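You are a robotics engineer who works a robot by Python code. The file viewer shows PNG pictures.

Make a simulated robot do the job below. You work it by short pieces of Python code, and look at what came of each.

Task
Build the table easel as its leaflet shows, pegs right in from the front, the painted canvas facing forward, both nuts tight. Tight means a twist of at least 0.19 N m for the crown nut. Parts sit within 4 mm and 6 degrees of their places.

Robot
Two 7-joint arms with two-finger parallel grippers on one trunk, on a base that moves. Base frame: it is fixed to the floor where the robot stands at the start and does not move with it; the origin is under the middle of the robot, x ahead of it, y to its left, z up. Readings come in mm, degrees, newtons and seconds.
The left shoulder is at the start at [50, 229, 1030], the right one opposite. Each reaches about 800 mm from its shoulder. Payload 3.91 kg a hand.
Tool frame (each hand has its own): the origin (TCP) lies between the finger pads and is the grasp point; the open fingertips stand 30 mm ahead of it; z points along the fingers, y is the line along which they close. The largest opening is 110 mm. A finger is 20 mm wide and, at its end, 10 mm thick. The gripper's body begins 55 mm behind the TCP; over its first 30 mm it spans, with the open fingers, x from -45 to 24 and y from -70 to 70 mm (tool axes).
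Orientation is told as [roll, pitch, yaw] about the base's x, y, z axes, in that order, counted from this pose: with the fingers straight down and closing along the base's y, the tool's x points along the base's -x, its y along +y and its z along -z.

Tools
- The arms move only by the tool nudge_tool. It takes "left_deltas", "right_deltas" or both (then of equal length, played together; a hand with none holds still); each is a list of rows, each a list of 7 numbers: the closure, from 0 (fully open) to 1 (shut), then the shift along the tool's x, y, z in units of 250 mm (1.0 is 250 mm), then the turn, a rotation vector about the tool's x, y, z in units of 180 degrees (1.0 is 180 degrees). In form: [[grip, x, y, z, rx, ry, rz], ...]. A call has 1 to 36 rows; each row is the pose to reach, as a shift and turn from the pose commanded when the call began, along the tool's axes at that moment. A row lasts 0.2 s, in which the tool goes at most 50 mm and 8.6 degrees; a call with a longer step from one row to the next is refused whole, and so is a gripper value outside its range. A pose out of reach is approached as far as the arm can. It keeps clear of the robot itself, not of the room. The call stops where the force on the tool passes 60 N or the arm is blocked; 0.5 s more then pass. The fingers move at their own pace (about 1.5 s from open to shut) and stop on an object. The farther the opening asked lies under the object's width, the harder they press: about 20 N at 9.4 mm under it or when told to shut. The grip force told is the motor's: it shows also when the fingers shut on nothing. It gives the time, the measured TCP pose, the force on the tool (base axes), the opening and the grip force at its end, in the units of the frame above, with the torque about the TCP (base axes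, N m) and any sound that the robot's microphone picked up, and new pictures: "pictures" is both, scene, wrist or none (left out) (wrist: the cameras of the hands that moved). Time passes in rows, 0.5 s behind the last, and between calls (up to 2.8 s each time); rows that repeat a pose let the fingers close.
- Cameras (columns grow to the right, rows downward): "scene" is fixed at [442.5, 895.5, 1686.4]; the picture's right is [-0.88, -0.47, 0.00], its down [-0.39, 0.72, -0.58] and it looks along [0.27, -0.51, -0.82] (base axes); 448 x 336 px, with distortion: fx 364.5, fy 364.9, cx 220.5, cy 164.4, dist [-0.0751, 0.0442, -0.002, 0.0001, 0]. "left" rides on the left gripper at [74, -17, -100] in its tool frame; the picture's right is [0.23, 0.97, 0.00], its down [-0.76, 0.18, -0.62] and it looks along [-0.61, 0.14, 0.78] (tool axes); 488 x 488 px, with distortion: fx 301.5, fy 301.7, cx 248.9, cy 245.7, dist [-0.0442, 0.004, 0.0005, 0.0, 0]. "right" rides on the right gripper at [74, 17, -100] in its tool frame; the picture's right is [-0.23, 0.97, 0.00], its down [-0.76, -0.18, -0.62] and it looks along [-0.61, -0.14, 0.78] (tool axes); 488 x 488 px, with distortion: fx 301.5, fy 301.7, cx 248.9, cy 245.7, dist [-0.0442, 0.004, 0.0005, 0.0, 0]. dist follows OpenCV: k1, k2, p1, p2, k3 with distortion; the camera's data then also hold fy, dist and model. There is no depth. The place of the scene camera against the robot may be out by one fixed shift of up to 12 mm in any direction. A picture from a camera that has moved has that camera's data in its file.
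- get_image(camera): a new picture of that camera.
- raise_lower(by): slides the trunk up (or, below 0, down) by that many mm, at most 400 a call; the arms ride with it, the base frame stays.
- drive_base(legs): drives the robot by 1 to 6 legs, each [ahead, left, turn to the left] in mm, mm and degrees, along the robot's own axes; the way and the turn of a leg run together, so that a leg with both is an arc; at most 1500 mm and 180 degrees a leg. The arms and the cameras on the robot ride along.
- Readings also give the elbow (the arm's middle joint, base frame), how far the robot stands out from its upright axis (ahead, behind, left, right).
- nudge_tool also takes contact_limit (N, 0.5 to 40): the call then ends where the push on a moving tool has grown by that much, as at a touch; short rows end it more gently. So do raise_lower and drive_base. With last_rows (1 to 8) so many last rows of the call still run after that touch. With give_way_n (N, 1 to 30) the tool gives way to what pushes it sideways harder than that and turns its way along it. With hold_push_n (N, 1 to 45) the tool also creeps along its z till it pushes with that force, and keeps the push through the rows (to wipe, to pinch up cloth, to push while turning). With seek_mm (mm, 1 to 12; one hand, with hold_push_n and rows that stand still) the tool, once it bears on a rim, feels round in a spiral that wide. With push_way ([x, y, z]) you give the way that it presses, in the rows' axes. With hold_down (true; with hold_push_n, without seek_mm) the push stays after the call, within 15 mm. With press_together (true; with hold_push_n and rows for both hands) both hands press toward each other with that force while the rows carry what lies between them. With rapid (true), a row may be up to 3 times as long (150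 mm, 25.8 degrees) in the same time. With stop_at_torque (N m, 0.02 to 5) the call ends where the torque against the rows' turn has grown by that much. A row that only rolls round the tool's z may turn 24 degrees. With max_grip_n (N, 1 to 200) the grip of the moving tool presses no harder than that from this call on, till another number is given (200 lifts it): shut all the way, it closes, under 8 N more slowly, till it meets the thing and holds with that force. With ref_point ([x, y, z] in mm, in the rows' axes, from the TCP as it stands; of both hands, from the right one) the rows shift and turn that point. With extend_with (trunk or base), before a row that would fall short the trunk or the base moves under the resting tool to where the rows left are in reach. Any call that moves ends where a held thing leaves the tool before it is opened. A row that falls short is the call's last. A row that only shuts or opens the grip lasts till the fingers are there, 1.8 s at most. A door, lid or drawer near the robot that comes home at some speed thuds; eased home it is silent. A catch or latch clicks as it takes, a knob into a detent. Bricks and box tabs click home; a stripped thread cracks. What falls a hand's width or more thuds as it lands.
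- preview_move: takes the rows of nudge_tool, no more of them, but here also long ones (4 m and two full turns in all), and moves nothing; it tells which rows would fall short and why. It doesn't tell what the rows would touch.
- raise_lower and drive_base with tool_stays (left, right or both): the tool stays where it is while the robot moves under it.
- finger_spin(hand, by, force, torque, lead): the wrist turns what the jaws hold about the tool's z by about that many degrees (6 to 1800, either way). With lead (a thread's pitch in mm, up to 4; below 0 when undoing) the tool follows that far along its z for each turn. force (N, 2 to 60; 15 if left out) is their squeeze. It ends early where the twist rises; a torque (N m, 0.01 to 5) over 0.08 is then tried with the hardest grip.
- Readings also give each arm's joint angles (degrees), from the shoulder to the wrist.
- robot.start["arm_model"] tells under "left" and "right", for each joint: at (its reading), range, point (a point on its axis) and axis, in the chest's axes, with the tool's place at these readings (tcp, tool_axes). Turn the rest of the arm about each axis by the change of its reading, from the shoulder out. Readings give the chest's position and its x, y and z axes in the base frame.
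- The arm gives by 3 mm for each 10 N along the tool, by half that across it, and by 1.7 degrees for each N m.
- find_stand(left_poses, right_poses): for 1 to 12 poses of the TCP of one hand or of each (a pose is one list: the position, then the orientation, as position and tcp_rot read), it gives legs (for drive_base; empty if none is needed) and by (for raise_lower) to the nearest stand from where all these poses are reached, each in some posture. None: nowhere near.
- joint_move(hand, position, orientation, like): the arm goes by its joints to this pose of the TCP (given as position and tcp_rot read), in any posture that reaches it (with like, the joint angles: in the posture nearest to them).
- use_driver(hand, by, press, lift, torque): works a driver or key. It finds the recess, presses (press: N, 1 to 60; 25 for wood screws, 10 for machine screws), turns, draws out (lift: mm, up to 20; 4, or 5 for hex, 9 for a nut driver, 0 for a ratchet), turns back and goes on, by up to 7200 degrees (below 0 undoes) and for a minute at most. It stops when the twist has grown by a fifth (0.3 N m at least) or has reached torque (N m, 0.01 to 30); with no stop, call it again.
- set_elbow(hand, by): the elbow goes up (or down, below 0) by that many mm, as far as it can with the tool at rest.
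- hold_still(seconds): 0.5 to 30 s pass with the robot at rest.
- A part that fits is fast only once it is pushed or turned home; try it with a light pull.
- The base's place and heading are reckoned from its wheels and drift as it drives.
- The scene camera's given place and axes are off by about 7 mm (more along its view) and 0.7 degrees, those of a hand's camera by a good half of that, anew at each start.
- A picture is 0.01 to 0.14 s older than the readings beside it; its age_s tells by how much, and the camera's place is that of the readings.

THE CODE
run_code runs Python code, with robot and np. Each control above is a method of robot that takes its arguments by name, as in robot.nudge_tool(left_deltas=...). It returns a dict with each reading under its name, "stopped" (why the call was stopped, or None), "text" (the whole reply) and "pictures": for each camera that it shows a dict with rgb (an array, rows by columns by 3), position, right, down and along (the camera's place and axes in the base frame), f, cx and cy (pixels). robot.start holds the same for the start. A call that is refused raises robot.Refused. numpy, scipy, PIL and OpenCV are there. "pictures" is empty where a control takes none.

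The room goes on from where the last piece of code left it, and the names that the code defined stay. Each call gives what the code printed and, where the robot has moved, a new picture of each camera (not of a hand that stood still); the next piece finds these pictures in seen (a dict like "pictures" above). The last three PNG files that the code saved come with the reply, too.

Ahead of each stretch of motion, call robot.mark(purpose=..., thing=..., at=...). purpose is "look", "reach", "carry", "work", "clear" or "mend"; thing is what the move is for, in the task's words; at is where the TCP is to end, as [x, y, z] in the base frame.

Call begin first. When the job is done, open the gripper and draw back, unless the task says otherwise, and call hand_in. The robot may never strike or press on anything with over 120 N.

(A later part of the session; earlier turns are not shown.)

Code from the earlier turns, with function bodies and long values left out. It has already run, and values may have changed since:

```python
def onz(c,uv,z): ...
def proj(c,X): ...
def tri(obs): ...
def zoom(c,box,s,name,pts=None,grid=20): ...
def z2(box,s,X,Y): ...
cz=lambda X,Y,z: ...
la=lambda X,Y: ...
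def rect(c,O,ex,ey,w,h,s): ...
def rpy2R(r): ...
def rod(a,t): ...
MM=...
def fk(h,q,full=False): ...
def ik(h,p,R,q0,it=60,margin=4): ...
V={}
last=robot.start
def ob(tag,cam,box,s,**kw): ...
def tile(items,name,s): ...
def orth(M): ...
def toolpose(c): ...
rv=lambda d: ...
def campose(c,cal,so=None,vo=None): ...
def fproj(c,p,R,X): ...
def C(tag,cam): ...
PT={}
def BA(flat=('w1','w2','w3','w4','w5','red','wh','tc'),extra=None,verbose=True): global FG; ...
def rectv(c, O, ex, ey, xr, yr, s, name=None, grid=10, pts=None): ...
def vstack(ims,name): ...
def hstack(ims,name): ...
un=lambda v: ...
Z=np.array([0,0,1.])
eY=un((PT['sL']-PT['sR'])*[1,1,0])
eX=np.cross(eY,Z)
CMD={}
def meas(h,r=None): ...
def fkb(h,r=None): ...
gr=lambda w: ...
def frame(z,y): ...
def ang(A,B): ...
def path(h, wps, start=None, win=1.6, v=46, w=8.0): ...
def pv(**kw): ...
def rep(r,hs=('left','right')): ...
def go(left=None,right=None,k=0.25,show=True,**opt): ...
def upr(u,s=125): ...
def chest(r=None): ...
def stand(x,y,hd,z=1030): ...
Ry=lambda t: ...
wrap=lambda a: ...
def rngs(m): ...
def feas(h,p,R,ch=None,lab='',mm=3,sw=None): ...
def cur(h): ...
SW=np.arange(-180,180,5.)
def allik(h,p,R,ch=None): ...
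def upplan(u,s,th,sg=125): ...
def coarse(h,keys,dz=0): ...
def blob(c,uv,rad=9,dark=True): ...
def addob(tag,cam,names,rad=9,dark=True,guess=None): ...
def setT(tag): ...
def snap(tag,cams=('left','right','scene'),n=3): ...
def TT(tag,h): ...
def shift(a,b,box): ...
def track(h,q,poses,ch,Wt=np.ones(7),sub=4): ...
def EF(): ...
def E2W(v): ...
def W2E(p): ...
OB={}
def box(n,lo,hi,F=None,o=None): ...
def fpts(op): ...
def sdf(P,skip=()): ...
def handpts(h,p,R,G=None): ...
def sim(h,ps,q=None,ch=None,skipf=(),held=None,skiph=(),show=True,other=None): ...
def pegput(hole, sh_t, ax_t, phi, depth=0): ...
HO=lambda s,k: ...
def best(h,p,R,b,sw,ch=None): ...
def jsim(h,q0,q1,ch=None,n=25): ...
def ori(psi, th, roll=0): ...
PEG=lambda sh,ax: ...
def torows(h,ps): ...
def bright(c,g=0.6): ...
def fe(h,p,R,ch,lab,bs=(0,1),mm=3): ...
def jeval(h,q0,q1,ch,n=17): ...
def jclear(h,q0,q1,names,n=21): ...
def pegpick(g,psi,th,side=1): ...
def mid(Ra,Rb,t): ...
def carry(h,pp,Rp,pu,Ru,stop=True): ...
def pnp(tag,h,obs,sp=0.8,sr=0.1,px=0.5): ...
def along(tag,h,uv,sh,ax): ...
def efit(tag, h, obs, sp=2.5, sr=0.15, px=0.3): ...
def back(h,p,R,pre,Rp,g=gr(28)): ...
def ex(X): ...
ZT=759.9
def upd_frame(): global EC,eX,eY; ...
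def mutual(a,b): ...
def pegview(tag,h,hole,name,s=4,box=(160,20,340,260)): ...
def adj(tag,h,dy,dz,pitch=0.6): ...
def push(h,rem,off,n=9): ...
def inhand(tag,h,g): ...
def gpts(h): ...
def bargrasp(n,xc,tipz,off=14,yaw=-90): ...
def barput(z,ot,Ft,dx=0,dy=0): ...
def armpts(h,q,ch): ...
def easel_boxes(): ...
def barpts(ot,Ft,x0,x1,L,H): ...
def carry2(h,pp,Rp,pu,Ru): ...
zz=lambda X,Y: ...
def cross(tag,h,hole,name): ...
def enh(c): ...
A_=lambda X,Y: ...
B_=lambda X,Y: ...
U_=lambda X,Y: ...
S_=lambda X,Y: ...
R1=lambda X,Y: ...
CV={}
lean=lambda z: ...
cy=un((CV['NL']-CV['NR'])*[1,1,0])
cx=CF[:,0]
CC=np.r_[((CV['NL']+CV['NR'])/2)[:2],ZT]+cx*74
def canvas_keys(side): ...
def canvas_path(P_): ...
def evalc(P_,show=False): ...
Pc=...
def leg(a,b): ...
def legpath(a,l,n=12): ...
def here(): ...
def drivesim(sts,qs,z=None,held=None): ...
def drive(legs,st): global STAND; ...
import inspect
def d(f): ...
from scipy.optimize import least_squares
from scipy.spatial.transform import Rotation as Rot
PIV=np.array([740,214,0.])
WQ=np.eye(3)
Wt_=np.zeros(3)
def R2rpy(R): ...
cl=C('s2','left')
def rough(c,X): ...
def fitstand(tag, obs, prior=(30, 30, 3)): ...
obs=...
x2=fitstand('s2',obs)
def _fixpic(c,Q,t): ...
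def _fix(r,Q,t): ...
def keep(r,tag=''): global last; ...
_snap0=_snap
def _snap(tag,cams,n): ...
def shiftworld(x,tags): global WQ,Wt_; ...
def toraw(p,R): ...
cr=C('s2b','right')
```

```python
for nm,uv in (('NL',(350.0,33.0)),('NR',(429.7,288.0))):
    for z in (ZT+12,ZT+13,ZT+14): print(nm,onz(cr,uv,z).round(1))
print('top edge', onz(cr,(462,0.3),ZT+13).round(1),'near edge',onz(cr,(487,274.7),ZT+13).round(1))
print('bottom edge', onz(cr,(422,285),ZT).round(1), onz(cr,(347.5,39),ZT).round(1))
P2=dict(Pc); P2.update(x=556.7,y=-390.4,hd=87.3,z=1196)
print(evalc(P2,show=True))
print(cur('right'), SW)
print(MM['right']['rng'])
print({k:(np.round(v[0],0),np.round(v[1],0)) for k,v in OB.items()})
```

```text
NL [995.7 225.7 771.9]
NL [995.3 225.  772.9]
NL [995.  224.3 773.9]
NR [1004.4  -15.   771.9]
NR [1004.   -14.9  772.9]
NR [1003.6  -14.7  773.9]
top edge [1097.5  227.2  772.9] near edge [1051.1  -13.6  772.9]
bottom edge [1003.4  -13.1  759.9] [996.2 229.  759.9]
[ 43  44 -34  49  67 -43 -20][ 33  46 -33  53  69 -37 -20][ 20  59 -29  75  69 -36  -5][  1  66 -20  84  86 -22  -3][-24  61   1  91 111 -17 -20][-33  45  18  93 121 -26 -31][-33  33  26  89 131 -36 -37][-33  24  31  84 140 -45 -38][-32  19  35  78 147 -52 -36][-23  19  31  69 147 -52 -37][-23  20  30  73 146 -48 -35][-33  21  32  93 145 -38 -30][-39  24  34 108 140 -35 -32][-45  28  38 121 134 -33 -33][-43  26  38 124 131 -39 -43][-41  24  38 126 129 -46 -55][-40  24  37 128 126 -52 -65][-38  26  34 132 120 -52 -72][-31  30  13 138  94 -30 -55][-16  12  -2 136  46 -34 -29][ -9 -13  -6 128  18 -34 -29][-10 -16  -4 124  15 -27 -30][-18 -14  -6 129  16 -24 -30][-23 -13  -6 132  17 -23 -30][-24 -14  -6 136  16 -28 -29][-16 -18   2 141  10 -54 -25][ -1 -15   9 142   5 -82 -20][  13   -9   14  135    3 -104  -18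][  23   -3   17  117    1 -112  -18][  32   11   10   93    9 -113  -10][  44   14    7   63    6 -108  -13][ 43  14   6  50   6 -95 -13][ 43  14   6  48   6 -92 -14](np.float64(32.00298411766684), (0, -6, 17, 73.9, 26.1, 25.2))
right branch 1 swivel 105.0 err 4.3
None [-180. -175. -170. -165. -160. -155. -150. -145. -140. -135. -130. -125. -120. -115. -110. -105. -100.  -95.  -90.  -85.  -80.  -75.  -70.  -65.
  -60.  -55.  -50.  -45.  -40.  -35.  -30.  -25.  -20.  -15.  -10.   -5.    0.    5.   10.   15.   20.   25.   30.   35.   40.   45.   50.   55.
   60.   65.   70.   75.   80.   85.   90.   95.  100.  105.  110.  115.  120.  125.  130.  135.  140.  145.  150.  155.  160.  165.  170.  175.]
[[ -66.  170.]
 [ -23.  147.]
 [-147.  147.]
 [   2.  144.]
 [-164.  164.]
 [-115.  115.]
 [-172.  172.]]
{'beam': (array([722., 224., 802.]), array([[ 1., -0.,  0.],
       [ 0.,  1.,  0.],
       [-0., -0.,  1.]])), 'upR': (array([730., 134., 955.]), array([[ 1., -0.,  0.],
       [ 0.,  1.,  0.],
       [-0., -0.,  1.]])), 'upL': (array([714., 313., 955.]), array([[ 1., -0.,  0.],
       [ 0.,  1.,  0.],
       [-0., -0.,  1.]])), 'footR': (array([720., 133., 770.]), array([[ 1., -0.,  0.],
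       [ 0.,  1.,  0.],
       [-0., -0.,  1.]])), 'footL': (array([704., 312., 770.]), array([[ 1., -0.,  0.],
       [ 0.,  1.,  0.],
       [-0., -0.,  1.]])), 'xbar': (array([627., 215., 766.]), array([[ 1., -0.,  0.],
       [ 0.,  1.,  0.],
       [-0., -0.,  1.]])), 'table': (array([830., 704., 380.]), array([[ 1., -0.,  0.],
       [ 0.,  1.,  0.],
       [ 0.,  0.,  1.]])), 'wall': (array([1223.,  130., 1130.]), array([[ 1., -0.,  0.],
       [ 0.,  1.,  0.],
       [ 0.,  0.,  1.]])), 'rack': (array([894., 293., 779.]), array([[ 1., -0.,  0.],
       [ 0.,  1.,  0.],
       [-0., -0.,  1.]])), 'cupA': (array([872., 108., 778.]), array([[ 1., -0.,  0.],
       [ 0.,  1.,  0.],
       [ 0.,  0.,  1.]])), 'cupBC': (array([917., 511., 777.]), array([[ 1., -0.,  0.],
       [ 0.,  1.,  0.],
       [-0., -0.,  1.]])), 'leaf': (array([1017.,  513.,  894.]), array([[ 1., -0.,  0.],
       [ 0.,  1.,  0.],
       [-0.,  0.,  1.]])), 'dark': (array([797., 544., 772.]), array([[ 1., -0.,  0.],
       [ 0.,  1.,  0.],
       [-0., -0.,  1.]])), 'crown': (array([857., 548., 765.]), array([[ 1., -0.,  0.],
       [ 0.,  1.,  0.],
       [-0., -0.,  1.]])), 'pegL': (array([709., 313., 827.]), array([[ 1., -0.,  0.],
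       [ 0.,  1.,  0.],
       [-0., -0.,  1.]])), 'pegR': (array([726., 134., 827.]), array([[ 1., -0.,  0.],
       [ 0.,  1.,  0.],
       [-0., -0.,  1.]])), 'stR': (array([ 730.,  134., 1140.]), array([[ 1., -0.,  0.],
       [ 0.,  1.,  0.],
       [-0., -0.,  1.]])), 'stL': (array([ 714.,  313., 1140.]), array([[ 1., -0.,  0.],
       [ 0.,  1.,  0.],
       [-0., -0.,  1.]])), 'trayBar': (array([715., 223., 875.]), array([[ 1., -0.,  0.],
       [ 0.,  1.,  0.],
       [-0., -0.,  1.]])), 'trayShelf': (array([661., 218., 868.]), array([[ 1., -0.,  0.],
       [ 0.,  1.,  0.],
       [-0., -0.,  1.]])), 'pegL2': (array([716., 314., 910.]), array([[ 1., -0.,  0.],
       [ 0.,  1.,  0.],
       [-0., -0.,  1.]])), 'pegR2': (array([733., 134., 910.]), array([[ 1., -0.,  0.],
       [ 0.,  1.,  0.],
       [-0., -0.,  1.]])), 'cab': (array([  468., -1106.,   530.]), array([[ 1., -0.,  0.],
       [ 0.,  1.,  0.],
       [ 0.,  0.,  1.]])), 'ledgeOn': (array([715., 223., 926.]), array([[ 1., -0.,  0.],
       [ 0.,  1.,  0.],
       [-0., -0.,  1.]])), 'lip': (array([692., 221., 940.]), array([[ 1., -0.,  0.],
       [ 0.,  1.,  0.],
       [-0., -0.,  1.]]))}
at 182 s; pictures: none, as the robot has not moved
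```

```python
CC=np.array([1073.6,107.6,CC[2]]); print(CC,cx,cy)
d(path); d(ori); d(track); d(allik); d(best); d(cur)
a,b,c_,d_,held=canvas_path(P2)
print(len(a),len(b),len(c_),len(d_)); print(a[0][0],R2rpy(a[0][1]))
```

```text
[1073.6  107.6  759.9] [ 1.  0. -0.] [-0.  1. -0.]
path : start to L1 start None 2 to L2 CMD h BINARY p, R start to L3 start 2 BINARY to L4 GR h BINARY g np array + NULL|self p float CALL Ps, R Rs, g Gs 0 T wps to L15 wp list + NULL wp CALL None 4 len + NULL wp CALL - * + wp, wp 0 BINARY to L6 Ps -1 BINARY to L7 np array + NULL|self wp 0 BINARY float CALL p, wp 1 BINARY to L8 Rs -1 BINARY to L9 wp 1 BINARY R, wp 2 BINARY to L10 Gs -1 BINARY to L11 wp 2 BINARY g, wp 3 BINARY to L12 1 sp sp 0 bool> to L13 max + NULL np linalg norm + NULL|self p, Ps -1 BINARY - CALL v / ang + NULL R, Rs -1 BINARY CALL w / 0.001 CALL sp / to L14 sp UNARY_ dt Ps append + NULL|self p CALL Rs append + NULL|self R CALL Gs append + NULL|self g CALL T append + NULL|self T -1 BINARY dt + CALL to L5 0 'Slerp', scipy.spatial.transform Slerp Slerp Slerp T Rot from_matrix + NULL|self np array + NULL|self Rs CALL CALL CALL sl int + NULL np ceil + NULL|self T -1 BINARY win + CALL CALL n out np array + NULL|self Ps CALL Ps range + NULL 1 n 1 + CALL to L21 i np clip + NULL|self i T -1 BINARY win + * n / np linspace + NULL|self 0 win 17 CALL - 0 T -1 BINARY CALL t out append + NULL|self np array + NULL|self range + NULL 3 CALL k to L19 k np interp + NULL|self t T, Ps None None k BINARY CALL mean + NULL|self CALL to L18 k CALL sl t CALL mean + NULL|self CALL as_matrix + NULL|self CALL float + NULL np interp + NULL|self t 0 BINARY T, Gs CALL CALL CALL to L16 out RETURN k
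ori : np radians + NULL|self th CALL t np array + NULL|self np cos + NULL|self np radians + NULL|self psi CALL CALL np sin + NULL|self np radians + NULL|self psi CALL CALL 0 CALL hv frame + NULL hv np sin + NULL|self t CALL * Z np cos + NULL|self t CALL * - np cross + NULL|self Z hv CALL CALL rv + NULL 0 0 roll CALL @ RETURN
track : ch o, A np array + NULL|self q float CALL q MM h BINARY 'rng' BINARY T lo, hi out fk + NULL h, q CALL pp, RR pp, RR Ra, pa poses to L10 ps A T ps 0 BINARY o - @ pb A T ps 1 BINARY @ Rb Rot from_matrix + NULL|self Rb Ra T @ CALL as_rotvec + NULL|self CALL w max + NULL 2 int + NULL max + NULL np linalg norm + NULL|self pb pa - CALL 12 / np degrees + NULL|self np linalg norm + NULL|self w CALL CALL 2.5 / CALL CALL CALL n np arange + NULL|self 1 n 1 + CALL n / to L9 t pa pb pa - t * + p Rot from_rotvec + NULL|self w t * CALL as_matrix + NULL|self CALL Ra @ R range + NULL 3 CALL to L8 k fk + NULL h, q True CALL pp, RR pts axs np r_ p pp - 300 / Rot from_matrix + NULL|self R RR T @ CALL as_rotvec + NULL|self CALL BINARY e np vstack + NULL|self np cross + NULL|self axs pp pts - CALL T 300 / axs T CALL J Wt copy + NULL|self CALL W range + NULL 2 CALL to L6 j W J T np linalg solve + NULL|self J W * J T @ 0.0001 np eye + NULL|self 6 CALL * + e CALL @ * dq q np degrees + NULL|self dq CALL + lo 2 + < dq 0 < & q np degrees + NULL|self dq CALL + hi 2 - > dq 0 > & | bl bl any + NULL|self CALL to L5 to L7 W bl UNARY_ * W to L4 np clip + NULL|self q np degrees + NULL|self dq CALL + lo 2 + hi 2 - CALL q to L3 to L2 fk + NULL h, q CALL pp, RR out append + NULL|self q copy + NULL|self CALL max + NULL np linalg norm + NULL|self pp pb - CALL ang + NULL RR Rb CALL 3 * CALL CALL pb Rb Ra, pa to L1 out RETURN
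allik : _allik + NULL h, p R, ch CALL s s to L1 None np arange + NULL|self len + NULL SW CALL CALL UNARY_ len + NULL SW CALL % i s 0 BINARY None None i BINARY s 1 BINARY None None i BINARY s 2 BINARY i BINARY RETURN
best : allik + NULL h, p R, ch CALL Q, mg el, Q b int + NULL np argmin + NULL|self abs + NULL SW sw - CALL CALL CALL BINARY RETURN
cur : allik + NULL h fkb + NULL h CALL INTRINSIC_LIST_TO_TUPLE CALL_F Q, mg el np abs + NULL|self Q np array + NULL|self last h '_joint angles' + BINARY CALL - CALL max + NULL|self 2 CALL e np unravel_index + NULL|self e argmin + NULL|self CALL e shape CALL b, i print + NULL h 'branch' b 'swivel' SW i BINARY 'err' e min + NULL|self CALL round + NULL|self 1 CALL CALL None
20 23 5 16
[1069.8  217.7  837.9] [ -0.  -40.5  92. ]
at 182 s; pictures: none, as the robot has not moved
```

```python
hdc=np.degrees(np.arctan2(cy[1],cy[0]))
Rh=ori(hdc,40); tipH=CC+cy*133+3*Z-cx*6; ph=tipH-Rh@np.array([10,0,30.])
p0,R0=CMD['right']
print(ph, R2rpy(Rh), R2rpy(R0))
for sg in (1,-1):
    Rm=R0@rv([0,0,sg*90]); print(sg,Rm[:,0].round(2))
def approach():
    return path('right',[(np.array([960,75,915.]),R0@rv([0,0,SG*85]),gr(50)),(np.array([1025,140,885.]),mid(R0@rv([0,0,SG*85]),Rh,0.8),gr(70)),(ph+Z*45-cy*8,Rh,gr(77))])
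SG=1 if (R0@rv([0,0,90]))[0,0]>0 else -1
A_=approach()
s=sim('right',A_)
for x,e in s['tr'][::2]: print(x.round().astype(int),round(e,1))
def swv(h,q,ch=None):
    ch=ch or chest(); p,R=fk(h,q); Q,mg,el=allik(h,ch[0]+ch[1]@p,ch[1]@R,ch); e=np.abs(Q-q).max(2); b,i=np.unravel_index(e.argmin(),e.shape); return int(b),SW[i],el[i].round()
print(swv('right',s['q']))
```

```text
[1063.4  228.7  792.3] [ -82.7    2.  -177.6] [0. 0. 0.]
1 [ 1. -0. -0.]
-1 [-1.  0.  0.]
right 24 rows err 0.0 margin 17 (j4 row 0) arm (58.4, 'wall', 5, 9) hand (33.2, 'wall', 0, 23) fing (40.0, 'wall', 8, 23) held None qend [65, 51, -90, 49, 101, -26, -14]
[  85   76 -114  127   25  -50  -98] 0.0
[  84   77 -112  124   26  -47  -86] 0.0
[  82   78 -110  122   28  -45  -74] 0.0
[  81   79 -108  119   31  -43  -61] 0.0
[  80   79 -106  117   33  -40  -49] 0.0
[  78   79 -105  114   36  -38  -36] 0.0
[  77   78 -103  109   40  -36  -25] 0.0
[  76   77 -102  104   45  -34  -15] 0.0
[  74   75 -100   99   51  -32   -5] 0.0
[ 73  73 -99  93  57 -30   3] 0.0
[ 72  69 -97  84  67 -27   8] 0.0
[ 67  55 -93  56  95 -25  -9] 0.0
(0, np.float64(90.0), array([1023., -180., 1087.]))
at 182 s; pictures: none, as the robot has not moved
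```

```python
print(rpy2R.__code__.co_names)
Rn0=CMD['right'][1]; R0=np.diag([-1.,1,-1])
print(R2rpy(Rh),R2rpy(Rn0)); rep(last,('right',))
allf={n:f for n,f in list(globals().items()) if inspect.isfunction(f)}
used=set()
for n,f in allf.items():
    for x in f.__code__.co_names:
        if x in globals() and not inspect.isfunction(globals()[x]) and len(x)<=4: used.add(x)
print(sorted(used))
```

```text
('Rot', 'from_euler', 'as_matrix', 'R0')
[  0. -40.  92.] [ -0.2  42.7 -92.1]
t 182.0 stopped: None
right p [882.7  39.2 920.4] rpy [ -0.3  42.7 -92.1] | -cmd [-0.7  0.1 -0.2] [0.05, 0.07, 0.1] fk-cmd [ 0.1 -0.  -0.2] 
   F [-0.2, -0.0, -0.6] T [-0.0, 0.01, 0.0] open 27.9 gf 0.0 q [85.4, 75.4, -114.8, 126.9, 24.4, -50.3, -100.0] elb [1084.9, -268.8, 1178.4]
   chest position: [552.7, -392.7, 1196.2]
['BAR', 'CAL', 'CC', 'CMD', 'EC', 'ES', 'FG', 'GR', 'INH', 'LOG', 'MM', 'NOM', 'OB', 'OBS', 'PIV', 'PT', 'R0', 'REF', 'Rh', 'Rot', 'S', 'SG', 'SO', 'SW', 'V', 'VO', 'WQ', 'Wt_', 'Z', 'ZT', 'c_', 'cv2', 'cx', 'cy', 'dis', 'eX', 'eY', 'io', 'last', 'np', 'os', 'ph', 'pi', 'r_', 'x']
at 182 s; pictures: none, as the robot has not moved
```

```python
Rpi=frame(cy,Z); ppi=CC-cy*176+Z*6.5-cx*10
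Rpl=frame(eY,-eX); ppl=E2W((-15,-133,240))
yaw=lambda a,R: rv([0,0,a])@R
def W_hook(): return [(ph,Rh,gr(77),0.5),(ph-cy*66,Rh,None,0.6)]
def W_topinch(y1=60,z1=60): return [(ph-cy*72+Z*40,Rh),(ppi+cy*y1+Z*z1+cx*10,mid(Rh,Rpi,0.45),gr(55)),(ppi-cy*70+Z*25,Rpi,gr(45)),(ppi-cy*55,Rpi),(ppi,Rpi,None,0.5)]
def W_carry(P_): 
    return [(ppi+Z*70-cx*10,Rpi),(np.array([970,P_['y2'],P_['zm']]),yaw(P_['yw']*P_['k2'],mid(Rpi,Rpl,P_['r2']))),(np.array([850,P_['ym'],ppl[2]+28]),yaw(P_['yw'],Rpl)),(np.array([735,-5,ppl[2]+28]),yaw(P_['yw']*.7,Rpl)),(ppl+Z*25-eX*25,yaw(5,Rpl)),(ppl+Z*20,Rpl),(ppl,Rpl)]
def runall(q,show=True):
    a=approach(); b=path('right',W_hook(),start=a[-1]); c=path('right',W_topinch(),start=b[-1]); dd=path('right',W_carry(P2),start=(c[-1][0],c[-1][1],1))
    for nm,ps,hl in (('app',a,None),('hook',b,None),('pinch',c,None),('carry',dd,held)):
        s=sim('right',ps,q=q,held=hl,skiph=('table','ledgeOn','lip'),skipf=('table',)); q=s['q']
        if show: print('   ',' '.join(str(x.round().astype(int)) for x,e in s['tr'][::3]))
    return q
p0=CMD['right'][0]
def approach():
    return path('right',[(np.array([960,75,915.]),Rn0@rv([0,0,85]),gr(50)),(np.array([1025,140,885.]),mid(Rn0@rv([0,0,85]),Rh,0.8),gr(70)),(ph+Z*45-cy*8,Rh,gr(77))])
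runall(np.array(last['right_joint angles']))
Q_,mg_,el_=allik('right',*CMD['right'])
for sw in (40,50,60,70,80,90,105):
    i=np.argmin(abs(SW-sw)); print(sw,Q_[1][i].round(),el_[i].round())
```

```text
right 24 rows err 0.0 margin 17 (j4 row 0) arm (58.4, 'wall', 5, 9) hand (33.2, 'wall', 0, 23) fing (40.0, 'wall', 8, 23) held None qend [65, 51, -90, 49, 101, -26, -14]
    [  85   76 -114  127   25  -50  -98] [  83   77 -111  123   27  -46  -80] [  81   79 -108  119   31  -43  -61] [  79   79 -106  115   34  -39  -43] [  77   78 -103  109   40  -36  -25] [  75   76 -101  102   47  -33  -10] [ 73  73 -99  93  57 -30   3] [ 70  62 -97  71  80 -24   3]
right 6 rows err 0.0 margin 38 (j4 row 2) arm (81.0, 'wall', 6, 0) hand (33.0, 'wall', 0, 1) fing (39.8, 'wall', 8, 1) held None qend [60, 58, -94, 60, 96, -16, -7]
    [ 64  50 -89  47 102 -26 -16] [ 59  51 -89  49 104 -21 -18]
right 19 rows err 0.0 margin 2 (j5 row 13) arm (51.2, 'wall', 6, 6) hand (20.5, 'wall', 2, 5) fing (42.3, 'wall', 8, 0) held None qend [-24, 25, 22, 69, 161, -47, -45]
    [ 62  60 -96  63  93 -17  -3] [ 48  75 -83  79 120  -9 -19] [-26  69  -4  86 161 -16 -59] [-37  49  14  85 162 -29 -57] [-38  33  23  81 162 -42 -50] [-31  24  25  72 162 -51 -45] [-24  25  22  69 161 -47 -45]
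right 23 rows err 0.0 margin 3 (j5 row 1) arm (83.2, 'wall', 5, 17) hand (59.4, 'lip', 114, 22) fing (1.8, 'upR', 1, 21) held (0.5, 'upL', 48, 22) qend [17, 40, -50, 124, 137, 52, -103]
    [-26  25  22  73 161 -45 -43] [-40  28  28 101 158 -33 -43] [-50  34  36 121 150 -27 -46] [-48  32  36 125 143 -36 -60] [-46  32  35 128 136 -44 -74] [-41  38  24 136 122 -32 -76] [  9  61 -44 136 138  30 -92] [  18   40  -50  125  139   52 -105]
40 [  -3.   35.   -1.  127.   24.  -76. -159.] [ 967. -352.  942.]
50 [  -2.   44.   -7.  127.   26.  -72. -150.] [1002. -349.  972.]
60 [   0.   53.  -13.  127.   27.  -68. -141.] [1033. -342. 1005.]
70 [   5.   61.  -22.  127.   28.  -64. -133.] [1057. -331. 1043.]
80 [  15.   69.  -36.  127.   28.  -60. -124.] [1075. -317. 1083.]
90 [  37.   75.  -61.  127.   27.  -56. -114.] [1085. -299. 1124.]
105 [  89.   75. -119.  127.   24.  -50.  -99.] [1087. -268. 1185.]
at 182 s; pictures: none, as the robot has not moved
```

```python
for sw in (45,55,65):
    i=np.argmin(abs(SW-sw)); print('sw',sw,Q_[1][i].round(),el_[i].round()); runall(Q_[1][i],show=(sw==55))
```

```text
sw 45 [  -3.   40.   -4.  127.   25.  -74. -154.] [ 985. -351.  956.]
right 24 rows err 0.0 margin 17 (j4 row 0) arm (92.3, 'wall', 6, 23) hand (33.2, 'wall', 0, 23) fing (40.0, 'wall', 8, 23) held None qend [46, 11, 43, 49, 7, -63, -51]
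right 6 rows err 0.0 margin 31 (j2 row 5) arm (91.7, 'wall', 6, 1) hand (33.0, 'wall', 0, 1) fing (39.8, 'wall', 8, 1) held None qend [35, 8, 47, 60, 13, -65, -56]
right 19 rows err 0.0 margin 8 (j6 row 13) arm (68.1, 'wall', 6, 7) hand (20.5, 'wall', 2, 5) fing (42.3, 'wall', 8, 0) held None qend [24, 0, 106, 69, 59, -99, -26]
right 23 rows err 0.0 margin 2 (j2 row 15) arm (114.8, 'wall', 6, 0) hand (59.4, 'lip', 114, 22) fing (1.8, 'upR', 1, 21) held (0.5, 'upL', 48, 22) qend [-10, -20, -2, 124, 20, -28, -38]
sw 55 [  -1.   49.  -10.  127.   27.  -70. -146.] [1018. -346.  988.]
right 24 rows err 0.0 margin 17 (j4 row 0) arm (91.3, 'wall', 6, 23) hand (33.2, 'wall', 0, 23) fing (40.0, 'wall', 8, 23) held None qend [43, 15, 34, 49, 14, -63, -46]
    [  -1   48   -9  127   27  -70 -144] [  -2   41   -2  123   29  -72 -132] [  -1   34    5  119   29  -74 -119] [   2   27   11  115   29  -77 -106] [  7  21  17 109  27 -79 -92] [ 14  15  22 102  24 -81 -78] [ 21  11  27  93  20 -81 -63] [ 33  11  33  71  16 -73 -50]
right 6 rows err 0.0 margin 35 (j2 row 5) arm (90.8, 'wall', 6, 1) hand (33.0, 'wall', 0, 1) fing (39.8, 'wall', 8, 1) held None qend [31, 12, 38, 60, 19, -64, -50]
    [ 43  15  34  47  15 -61 -47] [ 38  14  36  49  18 -59 -50]
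right 19 rows err 0.0 margin 16 (j6 row 13) arm (67.7, 'wall', 6, 6) hand (20.5, 'wall', 2, 5) fing (42.3, 'wall', 8, 0) held None qend [17, -1, 95, 69, 70, -93, -23]
    [ 31  12  38  63  19 -67 -49] [ 23   8  50  79  30 -79 -44] [ 17   4  66  86  45 -88 -39] [ 14   1  80  85  58 -94 -32] [ 13  -1  92  81  69 -98 -23] [ 13  -1  98  72  73 -97 -21] [ 17  -1  95  69  70 -93 -23]
right 23 rows err 0.0 margin 2 (j2 row 15) arm (115.6, 'wall', 6, 0) hand (59.4, 'lip', 114, 22) fing (1.8, 'upR', 1, 21) held (0.5, 'upL', 48, 22) qend [-10, -20, -2, 124, 20, -28, -38]
    [ 18  -3  95  73  70 -93 -20] [  20  -11   91  101   72 -101  -12] [  20  -14   84  121   75 -109  -14] [  16  -15   79  125   83 -113  -29] [   9  -15   69  128   90 -113  -46] [   2  -21   54  136   83 -105  -60] [-13 -20  12 136  54 -60 -58] [-10 -21  -2 125  19 -30 -38]
sw 65 [   2.   57.  -17.  127.   28.  -66. -137.] [1046. -337. 1024.]
right 24 rows err 0.0 margin 17 (j4 row 0) arm (90.0, 'wall', 6, 23) hand (33.2, 'wall', 0, 23) fing (40.0, 'wall', 8, 23) held None qend [40, 19, 24, 49, 23, -61, -41]
right 6 rows err 0.0 margin 38 (j4 row 2) arm (89.7, 'wall', 6, 1) hand (33.0, 'wall', 0, 1) fing (39.8, 'wall', 8, 1) held None qend [28, 17, 28, 60, 27, -62, -44]
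right 19 rows err 0.0 margin 21 (j2 row 14) arm (66.4, 'wall', 6, 6) hand (20.5, 'wall', 2, 5) fing (42.3, 'wall', 8, 0) held None qend [9, -1, 83, 69, 83, -84, -21]
right 23 rows err 0.0 margin 2 (j2 row 21) arm (115.9, 'wall', 6, 0) hand (59.4, 'lip', 114, 22) fing (1.8, 'upR', 1, 21) held (0.5, 'upL', 48, 22) qend [-10, -20, -2, 124, 20, -28, -39]
at 182 s; pictures: none, as the robot has not moved
```

```python
for sw in (75,85,90,95):
    i=np.argmin(abs(SW-sw)); print('sw',sw,Q_[1][i].round(),el_[i].round()); runall(Q_[1][i],show=(sw in(85,90)))
```

```text
sw 75 [   9.   65.  -28.  127.   28.  -62. -128.] [1067. -325. 1062.]
right 24 rows err 0.0 margin 17 (j4 row 0) arm (86.1, 'wall', 5, 0) hand (33.2, 'wall', 0, 23) fing (40.0, 'wall', 8, 23) held None qend [38, 25, 9, 49, 34, -58, -34]
right 6 rows err 0.0 margin 38 (j4 row 2) arm (87.9, 'wall', 6, 0) hand (33.0, 'wall', 0, 1) fing (39.8, 'wall', 8, 1) held None qend [24, 26, 14, 60, 38, -57, -34]
right 19 rows err 0.0 margin 24 (j2 row 14) arm (63.8, 'wall', 6, 6) hand (20.5, 'wall', 2, 5) fing (42.3, 'wall', 8, 0) held None qend [-2, 2, 65, 69, 100, -72, -21]
right 23 rows err 0.0 margin 2 (j2 row 17) arm (115.1, 'wall', 6, 0) hand (59.4, 'lip', 114, 22) fing (1.8, 'upR', 1, 21) held (0.5, 'upL', 48, 22) qend [-10, -20, -2, 124, 20, -28, -38]
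sw 85 [  24.   72.  -46.  127.   28.  -58. -119.] [1081. -308. 1103.]
right 24 rows err 0.0 margin 17 (j4 row 0) arm (69.7, 'wall', 5, 3) hand (33.2, 'wall', 0, 23) fing (40.0, 'wall', 8, 23) held None qend [39, 37, -18, 49, 54, -49, -23]
    [  24   72  -46  127   28  -57 -117] [ 20  73 -41 123  31 -54 -98] [ 17  73 -36 119  35 -51 -80] [ 13  72 -30 115  38 -49 -62] [ 12  68 -26 109  43 -49 -47] [ 14  62 -21 102  47 -51 -35] [ 16  56 -17  93  50 -53 -23] [ 28  45 -17  71  52 -53 -17]
right 6 rows err 0.0 margin 38 (j4 row 2) arm (84.6, 'wall', 6, 0) hand (33.0, 'wall', 0, 1) fing (39.8, 'wall', 8, 1) held None qend [24, 41, -14, 60, 56, -45, -20]
    [ 40  36 -18  47  54 -48 -24] [ 33  37 -16  49  56 -44 -25]
right 19 rows err 0.0 margin 32 (j5 row 15) arm (57.3, 'wall', 6, 6) hand (20.5, 'wall', 2, 5) fing (42.3, 'wall', 8, 0) held None qend [-16, 13, 40, 69, 130, -56, -29]
    [ 24  43 -14  63  56 -46 -18] [  2  48   1  79  71 -43 -12] [-19  40  22  86  94 -41 -21] [-25  27  34  85 111 -47 -28] [-26  16  42  81 125 -54 -29] [-22  12  44  72 132 -59 -29] [-16  13  40  69 130 -56 -29]
right 23 rows err 0.0 margin 2 (j2 row 21) arm (111.6, 'wall', 6, 0) hand (59.4, 'lip', 114, 22) fing (1.8, 'upR', 1, 21) held (0.5, 'upL', 48, 22) qend [-10, -20, -2, 124, 20, -28, -38]
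    [-18  13  40  73 129 -54 -27] [-29  13  40 101 124 -45 -19] [-36  18  42 121 117 -44 -20] [-34  15  42 125 117 -54 -40] [-32  15  41 128 116 -62 -57] [-29  14  30 136 102 -57 -62] [-16  -1   3 136  52 -44 -43] [-10 -21  -2 125  19 -30 -38]
sw 90 [  37.   75.  -61.  127.   27.  -56. -114.] [1085. -299. 1124.]
right 24 rows err 0.0 margin 17 (j4 row 0) arm (63.5, 'wall', 5, 7) hand (33.2, 'wall', 0, 23) fing (40.0, 'wall', 8, 23) held None qend [44, 44, -36, 49, 66, -43, -18]
    [  36   75  -61  127   27  -55 -112] [ 34  76 -57 123  30 -52 -93] [ 31  77 -53 119  34 -48 -74] [ 29  77 -50 115  38 -45 -55] [ 28  75 -46 109  42 -44 -39] [ 27  71 -43 102  49 -43 -25] [ 28  66 -39  93  54 -44 -13] [ 35  54 -37  71  61 -44 -10]
right 6 rows err 0.0 margin 38 (j4 row 2) arm (83.0, 'wall', 6, 0) hand (33.0, 'wall', 0, 1) fing (39.8, 'wall', 8, 1) held None qend [30, 50, -34, 60, 67, -36, -13]
    [ 44  43 -36  47  67 -42 -19] [ 37  44 -35  49  68 -38 -20]
right 19 rows err 0.0 margin 14 (j5 row 15) arm (53.5, 'wall', 6, 6) hand (20.5, 'wall', 2, 5) fing (42.3, 'wall', 8, 0) held None qend [-22, 20, 29, 69, 149, -50, -38]
    [ 29  51 -34  63  67 -38 -11] [  8  64 -23  79  86 -27  -6] [-25  56   9  86 119 -25 -30] [-32  38  24  85 132 -36 -38] [-33  25  31  81 144 -47 -39] [-28  19  32  72 150 -53 -38] [-22  20  29  69 149 -50 -38]
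right 23 rows err 0.0 margin 6 (j4 row 17) arm (109.1, 'wall', 6, 0) hand (59.4, 'lip', 114, 22) fing (1.8, 'upR', 1, 21) held (0.5, 'upL', 48, 22) qend [-10, -15, -4, 124, 13, -27, -28]
    [-24  21  29  73 148 -47 -36] [-37  23  32 101 144 -36 -33] [-46  29  37 121 137 -32 -35] [-43  26  38 125 132 -42 -51] [-41  25  37 128 127 -50 -66] [-37  29  25 136 112 -41 -68] [-16  13  -3 136  45 -33 -27] [ -9 -16  -5 125  13 -29 -28]
sw 95 [  54.   76.  -80.  127.   26.  -54. -109.] [1088. -289. 1144.]
right 24 rows err 0.0 margin 17 (j4 row 0) arm (60.1, 'wall', 5, 9) hand (33.2, 'wall', 0, 23) fing (40.0, 'wall', 8, 23) held None qend [51, 48, -58, 49, 79, -36, -14]
right 6 rows err 0.0 margin 38 (j4 row 2) arm (81.7, 'wall', 6, 0) hand (33.0, 'wall', 0, 1) fing (39.8, 'wall', 8, 1) held None qend [40, 56, -58, 60, 78, -28, -9]
right 19 rows err 0.0 margin 2 (j5 row 14) arm (51.8, 'wall', 6, 6) hand (20.5, 'wall', 2, 5) fing (42.3, 'wall', 8, 0) held None qend [-24, 25, 22, 69, 160, -47, -44]
right 23 rows err 0.0 margin 3 (j5 row 1) arm (83.0, 'wall', 5, 17) hand (59.4, 'lip', 114, 22) fing (1.8, 'upR', 1, 21) held (0.5, 'upL', 48, 22) qend [17, 40, -50, 124, 137, 52, -103]
at 182 s; pictures: none, as the robot has not moved
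```

```python
robot.mark(purpose='reach',thing='canvas',at=toraw(ph,Rh)[0])
r=keep(robot.set_elbow(hand='right',by=-62)); rep(r,('right',))
A_=approach(); s=sim('right',A_)
pv(right=A_)
```

```text
t 183.9 stopped: None
right p [882.4  39.2 920.4] rpy [ -0.   42.6 -92.1] | -cmd [-1.   0.1 -0.2] [-0.06, -0.14, -0.11] fk-cmd [-1.7  0.9  0.1] 
   F [1.3, -0.9, 0.1] T [-0.0, 0.03, 0.02] open 27.9 gf 0.0 q [35.2, 74.6, -59.5, 126.9, 27.0, -55.9, -114.5] elb [1081.9, -298.5, 1123.9]
   chest position: [551.7, -391.4, 1197.3]
right 24 rows err 0.0 margin 17 (j4 row 0) arm (64.5, 'wall', 5, 8) hand (33.2, 'wall', 0, 23) fing (40.0, 'wall', 8, 23) held None qend [43, 43, -35, 49, 66, -43, -18]
24 rows: every row is in reach
at 184 s; pictures: scene
```

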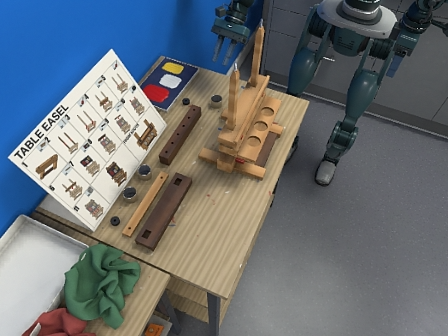

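```python
r=go(right=A_); snap('cvh')
cr=C('cvh','right')
pts=[CC+cx*a+cy*120+13*Z for a in (-74,0,74)]
zoom(cr,(0,0,488,488),2,'a.png',pts=pts+[tipH+cx*44,tipH-cx*44])
zoom(C('cvh','scene'),(110,20,260,140),6,'b.png')
```

```text
t 189.3 stopped: None
right p [1060.   221.2  837.3] rpy [ -0.1 -40.1  91.9] | -cmd [-3.7  0.5 -0. ] [0.1, -0.07, -0.14] fk-cmd [-3.8  0.5  0.1] 
   F [-0.4, 0.5, 0.1] T [-0.0, 0.01, 0.01] open 76.5 gf 0.0 q [42.2, 42.8, -33.5, 50.1, 63.9, -43.5, -17.2] elb [994.0, -190.6, 1032.5]
   right joints allow a turn about the tool's z of: [260.0, -160.0]
   chest position: [551.7, -391.4, 1197.3]
Traceback (most recent call last):
  File "code123", line 5, in <module>
    zoom(cr,(0,0,488,488),2,'a.png',pts=pts+[tipH+cx*44,tipH-cx*44])
    ~~~~^^^^^^^^^^^^^^^^^^^^^^^^^^^^^^^^^^^^^^^^^^^^^^^^^^^^^^^^^^^^
  File "code2", line 35, in zoom
    for u,v in pts:
        ^^^
ValueError: too many values to unpack (expected 2)
at 189 s; pictures: scene, right
```

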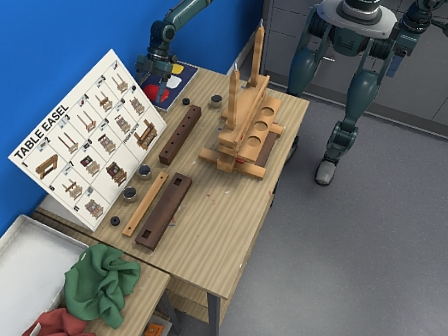

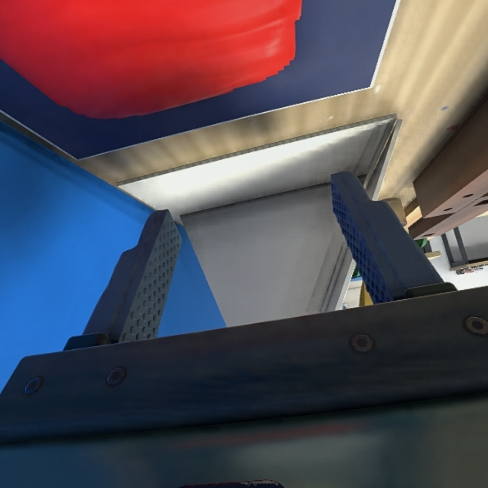

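```python
def zp(c,box,s,name,X=None,grid=20):
    zoom(c,box,s,name,pts=None if X is None else [tuple(np.ravel(proj(c,np.array(x,float)))) for x in X],grid=grid)
pts=[CC+cx*a+cy*120+13*Z for a in (-74,0,74)]
zp(cr,(40,40,440,260),3,'a.png',pts+[tipH+cx*44,tipH-cx*44])
for nm,uv,z in (('NL',(373,88),13),('FL',(77,160),13),('leafL',(117,185),0),('leafR',(397,114),0)): 
    X=onz(cr,uv,ZT+z); print(nm,X.round(1),'canvas frame',np.round([(X-CC)@cx,(X-CC)@cy],1))
```

```text
NL [994.5 226.  772.9] canvas frame [-75. 121.]
FL [1145.   230.3  772.9] canvas frame [ 75.6 120.2]
leafL [1157.1  289.6  759.9] canvas frame [ 89.7 179. ]
leafR [964.2 274.2 759.9] canvas frame [-103.6  170.2]
at 189 s; pictures: a.png
```

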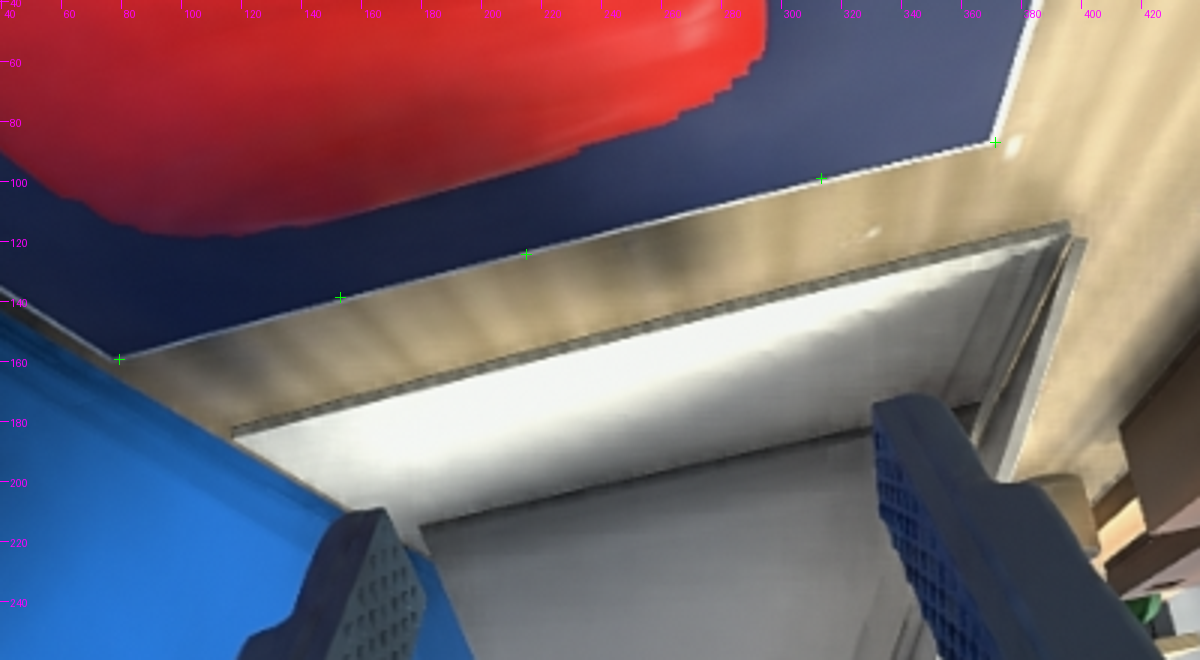

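```python
robot.mark(purpose='reach',thing='canvas',at=toraw(ph,Rh)[0])
a=path('right',[(ph+cy*2+Z*20,Rh,None,0.6),(ph+cy*2+Z*0.5,Rh,None,0.3)])
r=go(right=a,contact_limit=6)
if not r['stopped']:
    pe=ph-cy*71+Z*0.5
    robot.mark(purpose='work',thing='canvas: slide it to overhang the table edge',at=toraw(pe,Rh)[0])
    r=go(right=path('right',[(ph-cy*8+Z*0.5,Rh,None,0.1),(pe,Rh,None,0.25)]))
snap('cvp'); cr=C('cvp','right')
zp(cr,(0,0,488,300),2.4,'a.png',[CC+cx*a+cy*(120-66.4)+13*Z for a in (-75,0,75)])
zoom(C('cvp','scene'),(110,20,260,140),6,'b.png')
```

```text
t 191.6 stopped: None
right p [1062.   231.2  792.1] rpy [ -0.1 -40.1  92. ] | -cmd [-1.3  0.5 -0.7] [0.1, -0.07, -0.04] fk-cmd [-0.9  1.5  0.5] 
   F [-0.9, 0.3, -0.7] T [-0.0, 0.01, -0.04] open 76.5 gf 0.0 q [46.4, 34.9, -32.0, 32.3, 68.5, -38.2, -31.6] elb [965.2, -156.6, 1030.8]
   right joints allow a turn about the tool's z of: [210.0, -140.0]
   chest position: [551.7, -391.4, 1197.3]
t 194.0 stopped: None
right p [1065.6  157.8  794.3] rpy [ -0.2 -40.3  92.1] | -cmd [-0.3  0.1  1.5] [0.31, -0.14, -0.0] fk-cmd [0.5 0.  1.4] 
   F [-0.3, 1.7, 2.0] T [0.05, -0.01, -0.04] open 76.5 gf 0.0 q [26.6, 49.1, -29.5, 62.1, 65.0, -37.4, -13.7] elb [1017.4, -251.1, 1017.0]
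   right joints allow a turn about the tool's z of: [280.0, -160.0]
   chest position: [551.5, -391.5, 1197.3]
at 194 s; pictures: scene, right, a.png, b.png
```

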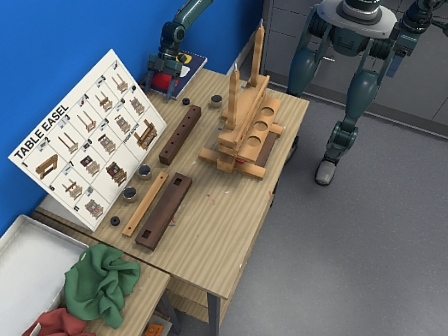

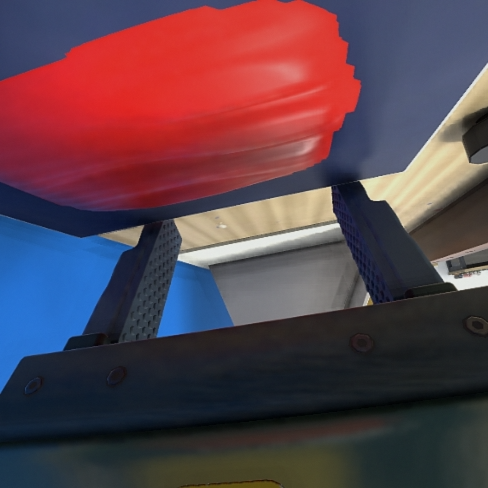

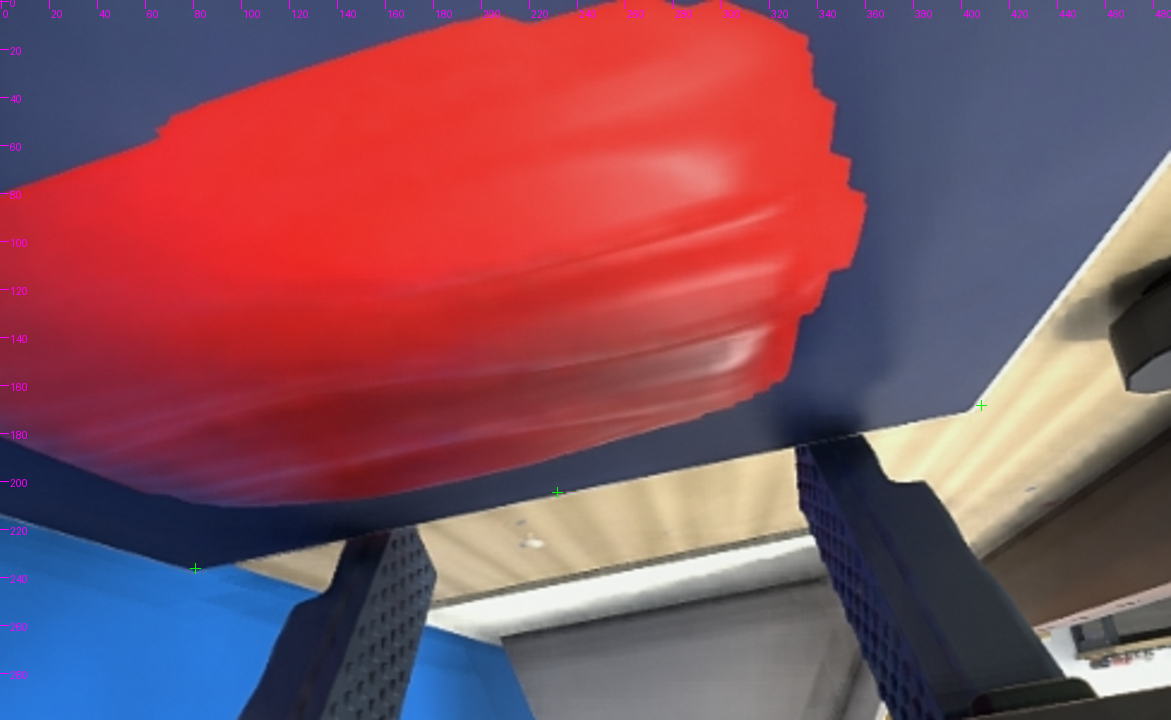

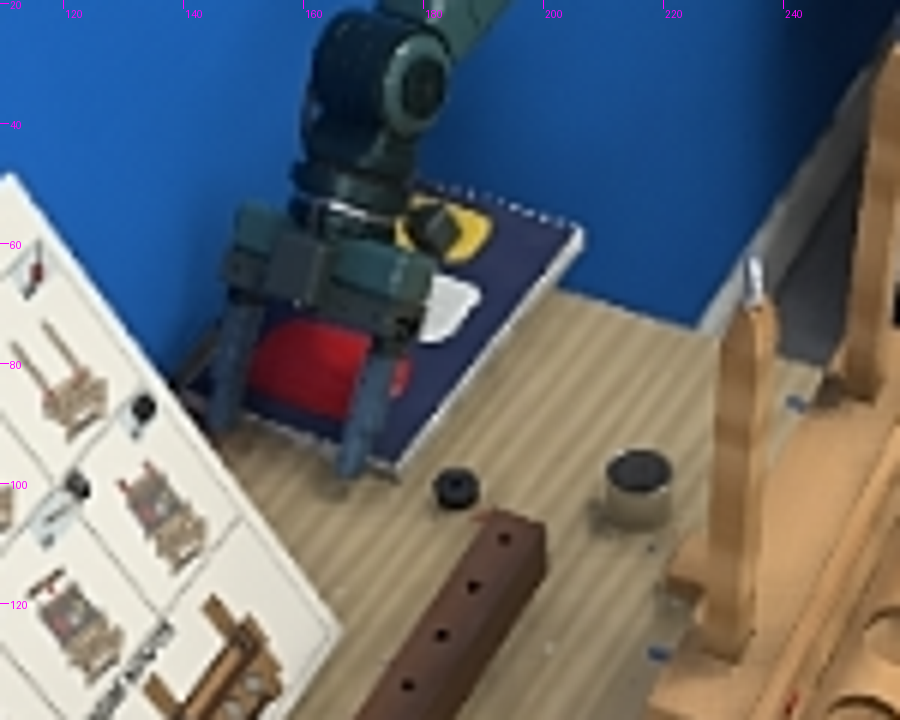

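```python
for nm,uv in (('NL',(404,171)),('FL',(80.5,237))):
    X=onz(cr,uv,ZT+13); print(nm,np.round([(X-CC)@cx,(X-CC)@cy],1))
CF_=np.c_[cx,cy,Z]
d(box)
CC2=CC-cy*65.5
box('canvas',(-75,-120,0),(75,120,13),CF_,CC2)
ppi=CC2-cy*110+Z*6.5-cx*10
p_,R_=CMD['right']
a=path('right',[(p_+cy*3+Z*14,Rh,None,0.6),(p_-cy*5+Z*45,Rh),(ppi+cy*55+Z*72,mid(Rh,Rpi,0.45),gr(55)),(ppi-cy*72+Z*32,mid(Rh,Rpi,0.95),gr(45)),(ppi-cy*62,Rpi,None,0.7)])
s=sim('right',a[2:]); s=sim('right',a)
print([round(sdf(handpts('right',p[0],p[1]))[0]) for p in a]); print([round(sdf(handpts('right',p[0],p[1],fpts(110*(1-p[2]))))[0]) for p in a])
pv(right=a)
```

```text
NL [-73.7  55.3]
FL [75.7 54.2]
box : np array + NULL|self lo float CALL lo np array + NULL|self hi float CALL hi, F to L1 EF + NULL CALL to L2 F F, o to L3 E2W + NULL 0, 0, 0 CALL to L4 o o o, F lo, hi + @ 2 / + F, hi lo - 2 / OB n None
right 14 rows err 0.0 margin 18 (j5 row 13) arm (62.0, 'wall', 6, 3) hand (27.1, 'wall', 2, 2) fing (0.3, 'canvas', 19, 9) held None qend [-28, 17, 35, 70, 146, -57, -37]
right 16 rows err 0.0 margin 17 (j5 row 15) arm (62.0, 'wall', 6, 5) hand (27.1, 'wall', 2, 4) fing (0.3, 'canvas', 19, 11) held None qend [-28, 17, 35, 70, 147, -57, -37]
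[36, 35, 32, 28, 27, 28, 30, 29, 34, 42, 50, 57, 64, 72, 75, 76]
[8, 25, 32, 28, 26, 24, 23, 20, 15, 10, 5, 0, 11, 25, 26, 27]
16 rows: every row is in reach
at 194 s; pictures: scene
```

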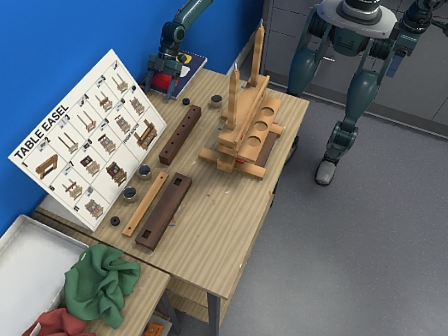

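```python
a=path('right',[(p_+cy*3+Z*14,Rh,None,0.6),(p_-cy*5+Z*45,Rh),(ppi+cy*55+Z*76,mid(Rh,Rpi,0.45),gr(55)),(ppi-cy*62+Z*58,mid(Rh,Rpi,0.9),gr(45)),(ppi-cy*64,Rpi,None,0.7)])
s=sim('right',a)
fd=[round(sdf(handpts('right',p[0],p[1],fpts(110*(1-p[2]))))[0]) for p in a]; print(fd)
if min(fd[1:])>12:
    robot.mark(purpose='reach',thing='canvas',at=toraw(ppi,Rpi)[0])
    r=go(right=a); snap('cvq'); cr=C('cvq','right')
    zp(cr,(0,0,488,400),2.4,'a.png',[CC2+cx*a_+cy*b_+z*Z for a_ in (-75,0,75) for b_ in (-120,120) for z in (0,13)]+[ppi+cy*30])
```

```text
right 16 rows err 0.0 margin 18 (j5 row 15) arm (61.8, 'wall', 6, 5) hand (27.1, 'wall', 2, 4) fing (8.0, 'canvas', 19, 0) held None qend [-28, 17, 36, 70, 146, -57, -37]
[8, 25, 32, 30, 28, 27, 27, 25, 23, 20, 19, 18, 22, 23, 24, 29]
t 197.7 stopped: None
right p [1070.5 -130.9  767.2] rpy [90.   0.1  2.2] | -cmd [-1.3  1.2  0.8] [-0.0, 0.1, 0.23] fk-cmd [-0.6  1.3  0.6] 
   F [0.7, 0.4, -1.2] T [0.06, -0.01, 0.02] open 45.1 gf 0.0 q [-26.7, 15.1, 38.7, 70.9, 141.5, -58.2, -34.1] elb [873.7, -474.3, 924.1]
   right joints allow a turn about the tool's z of: [210.0, -150.0]
   chest position: [551.3, -392.0, 1195.8]
at 198 s; pictures: scene, right, a.png
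```

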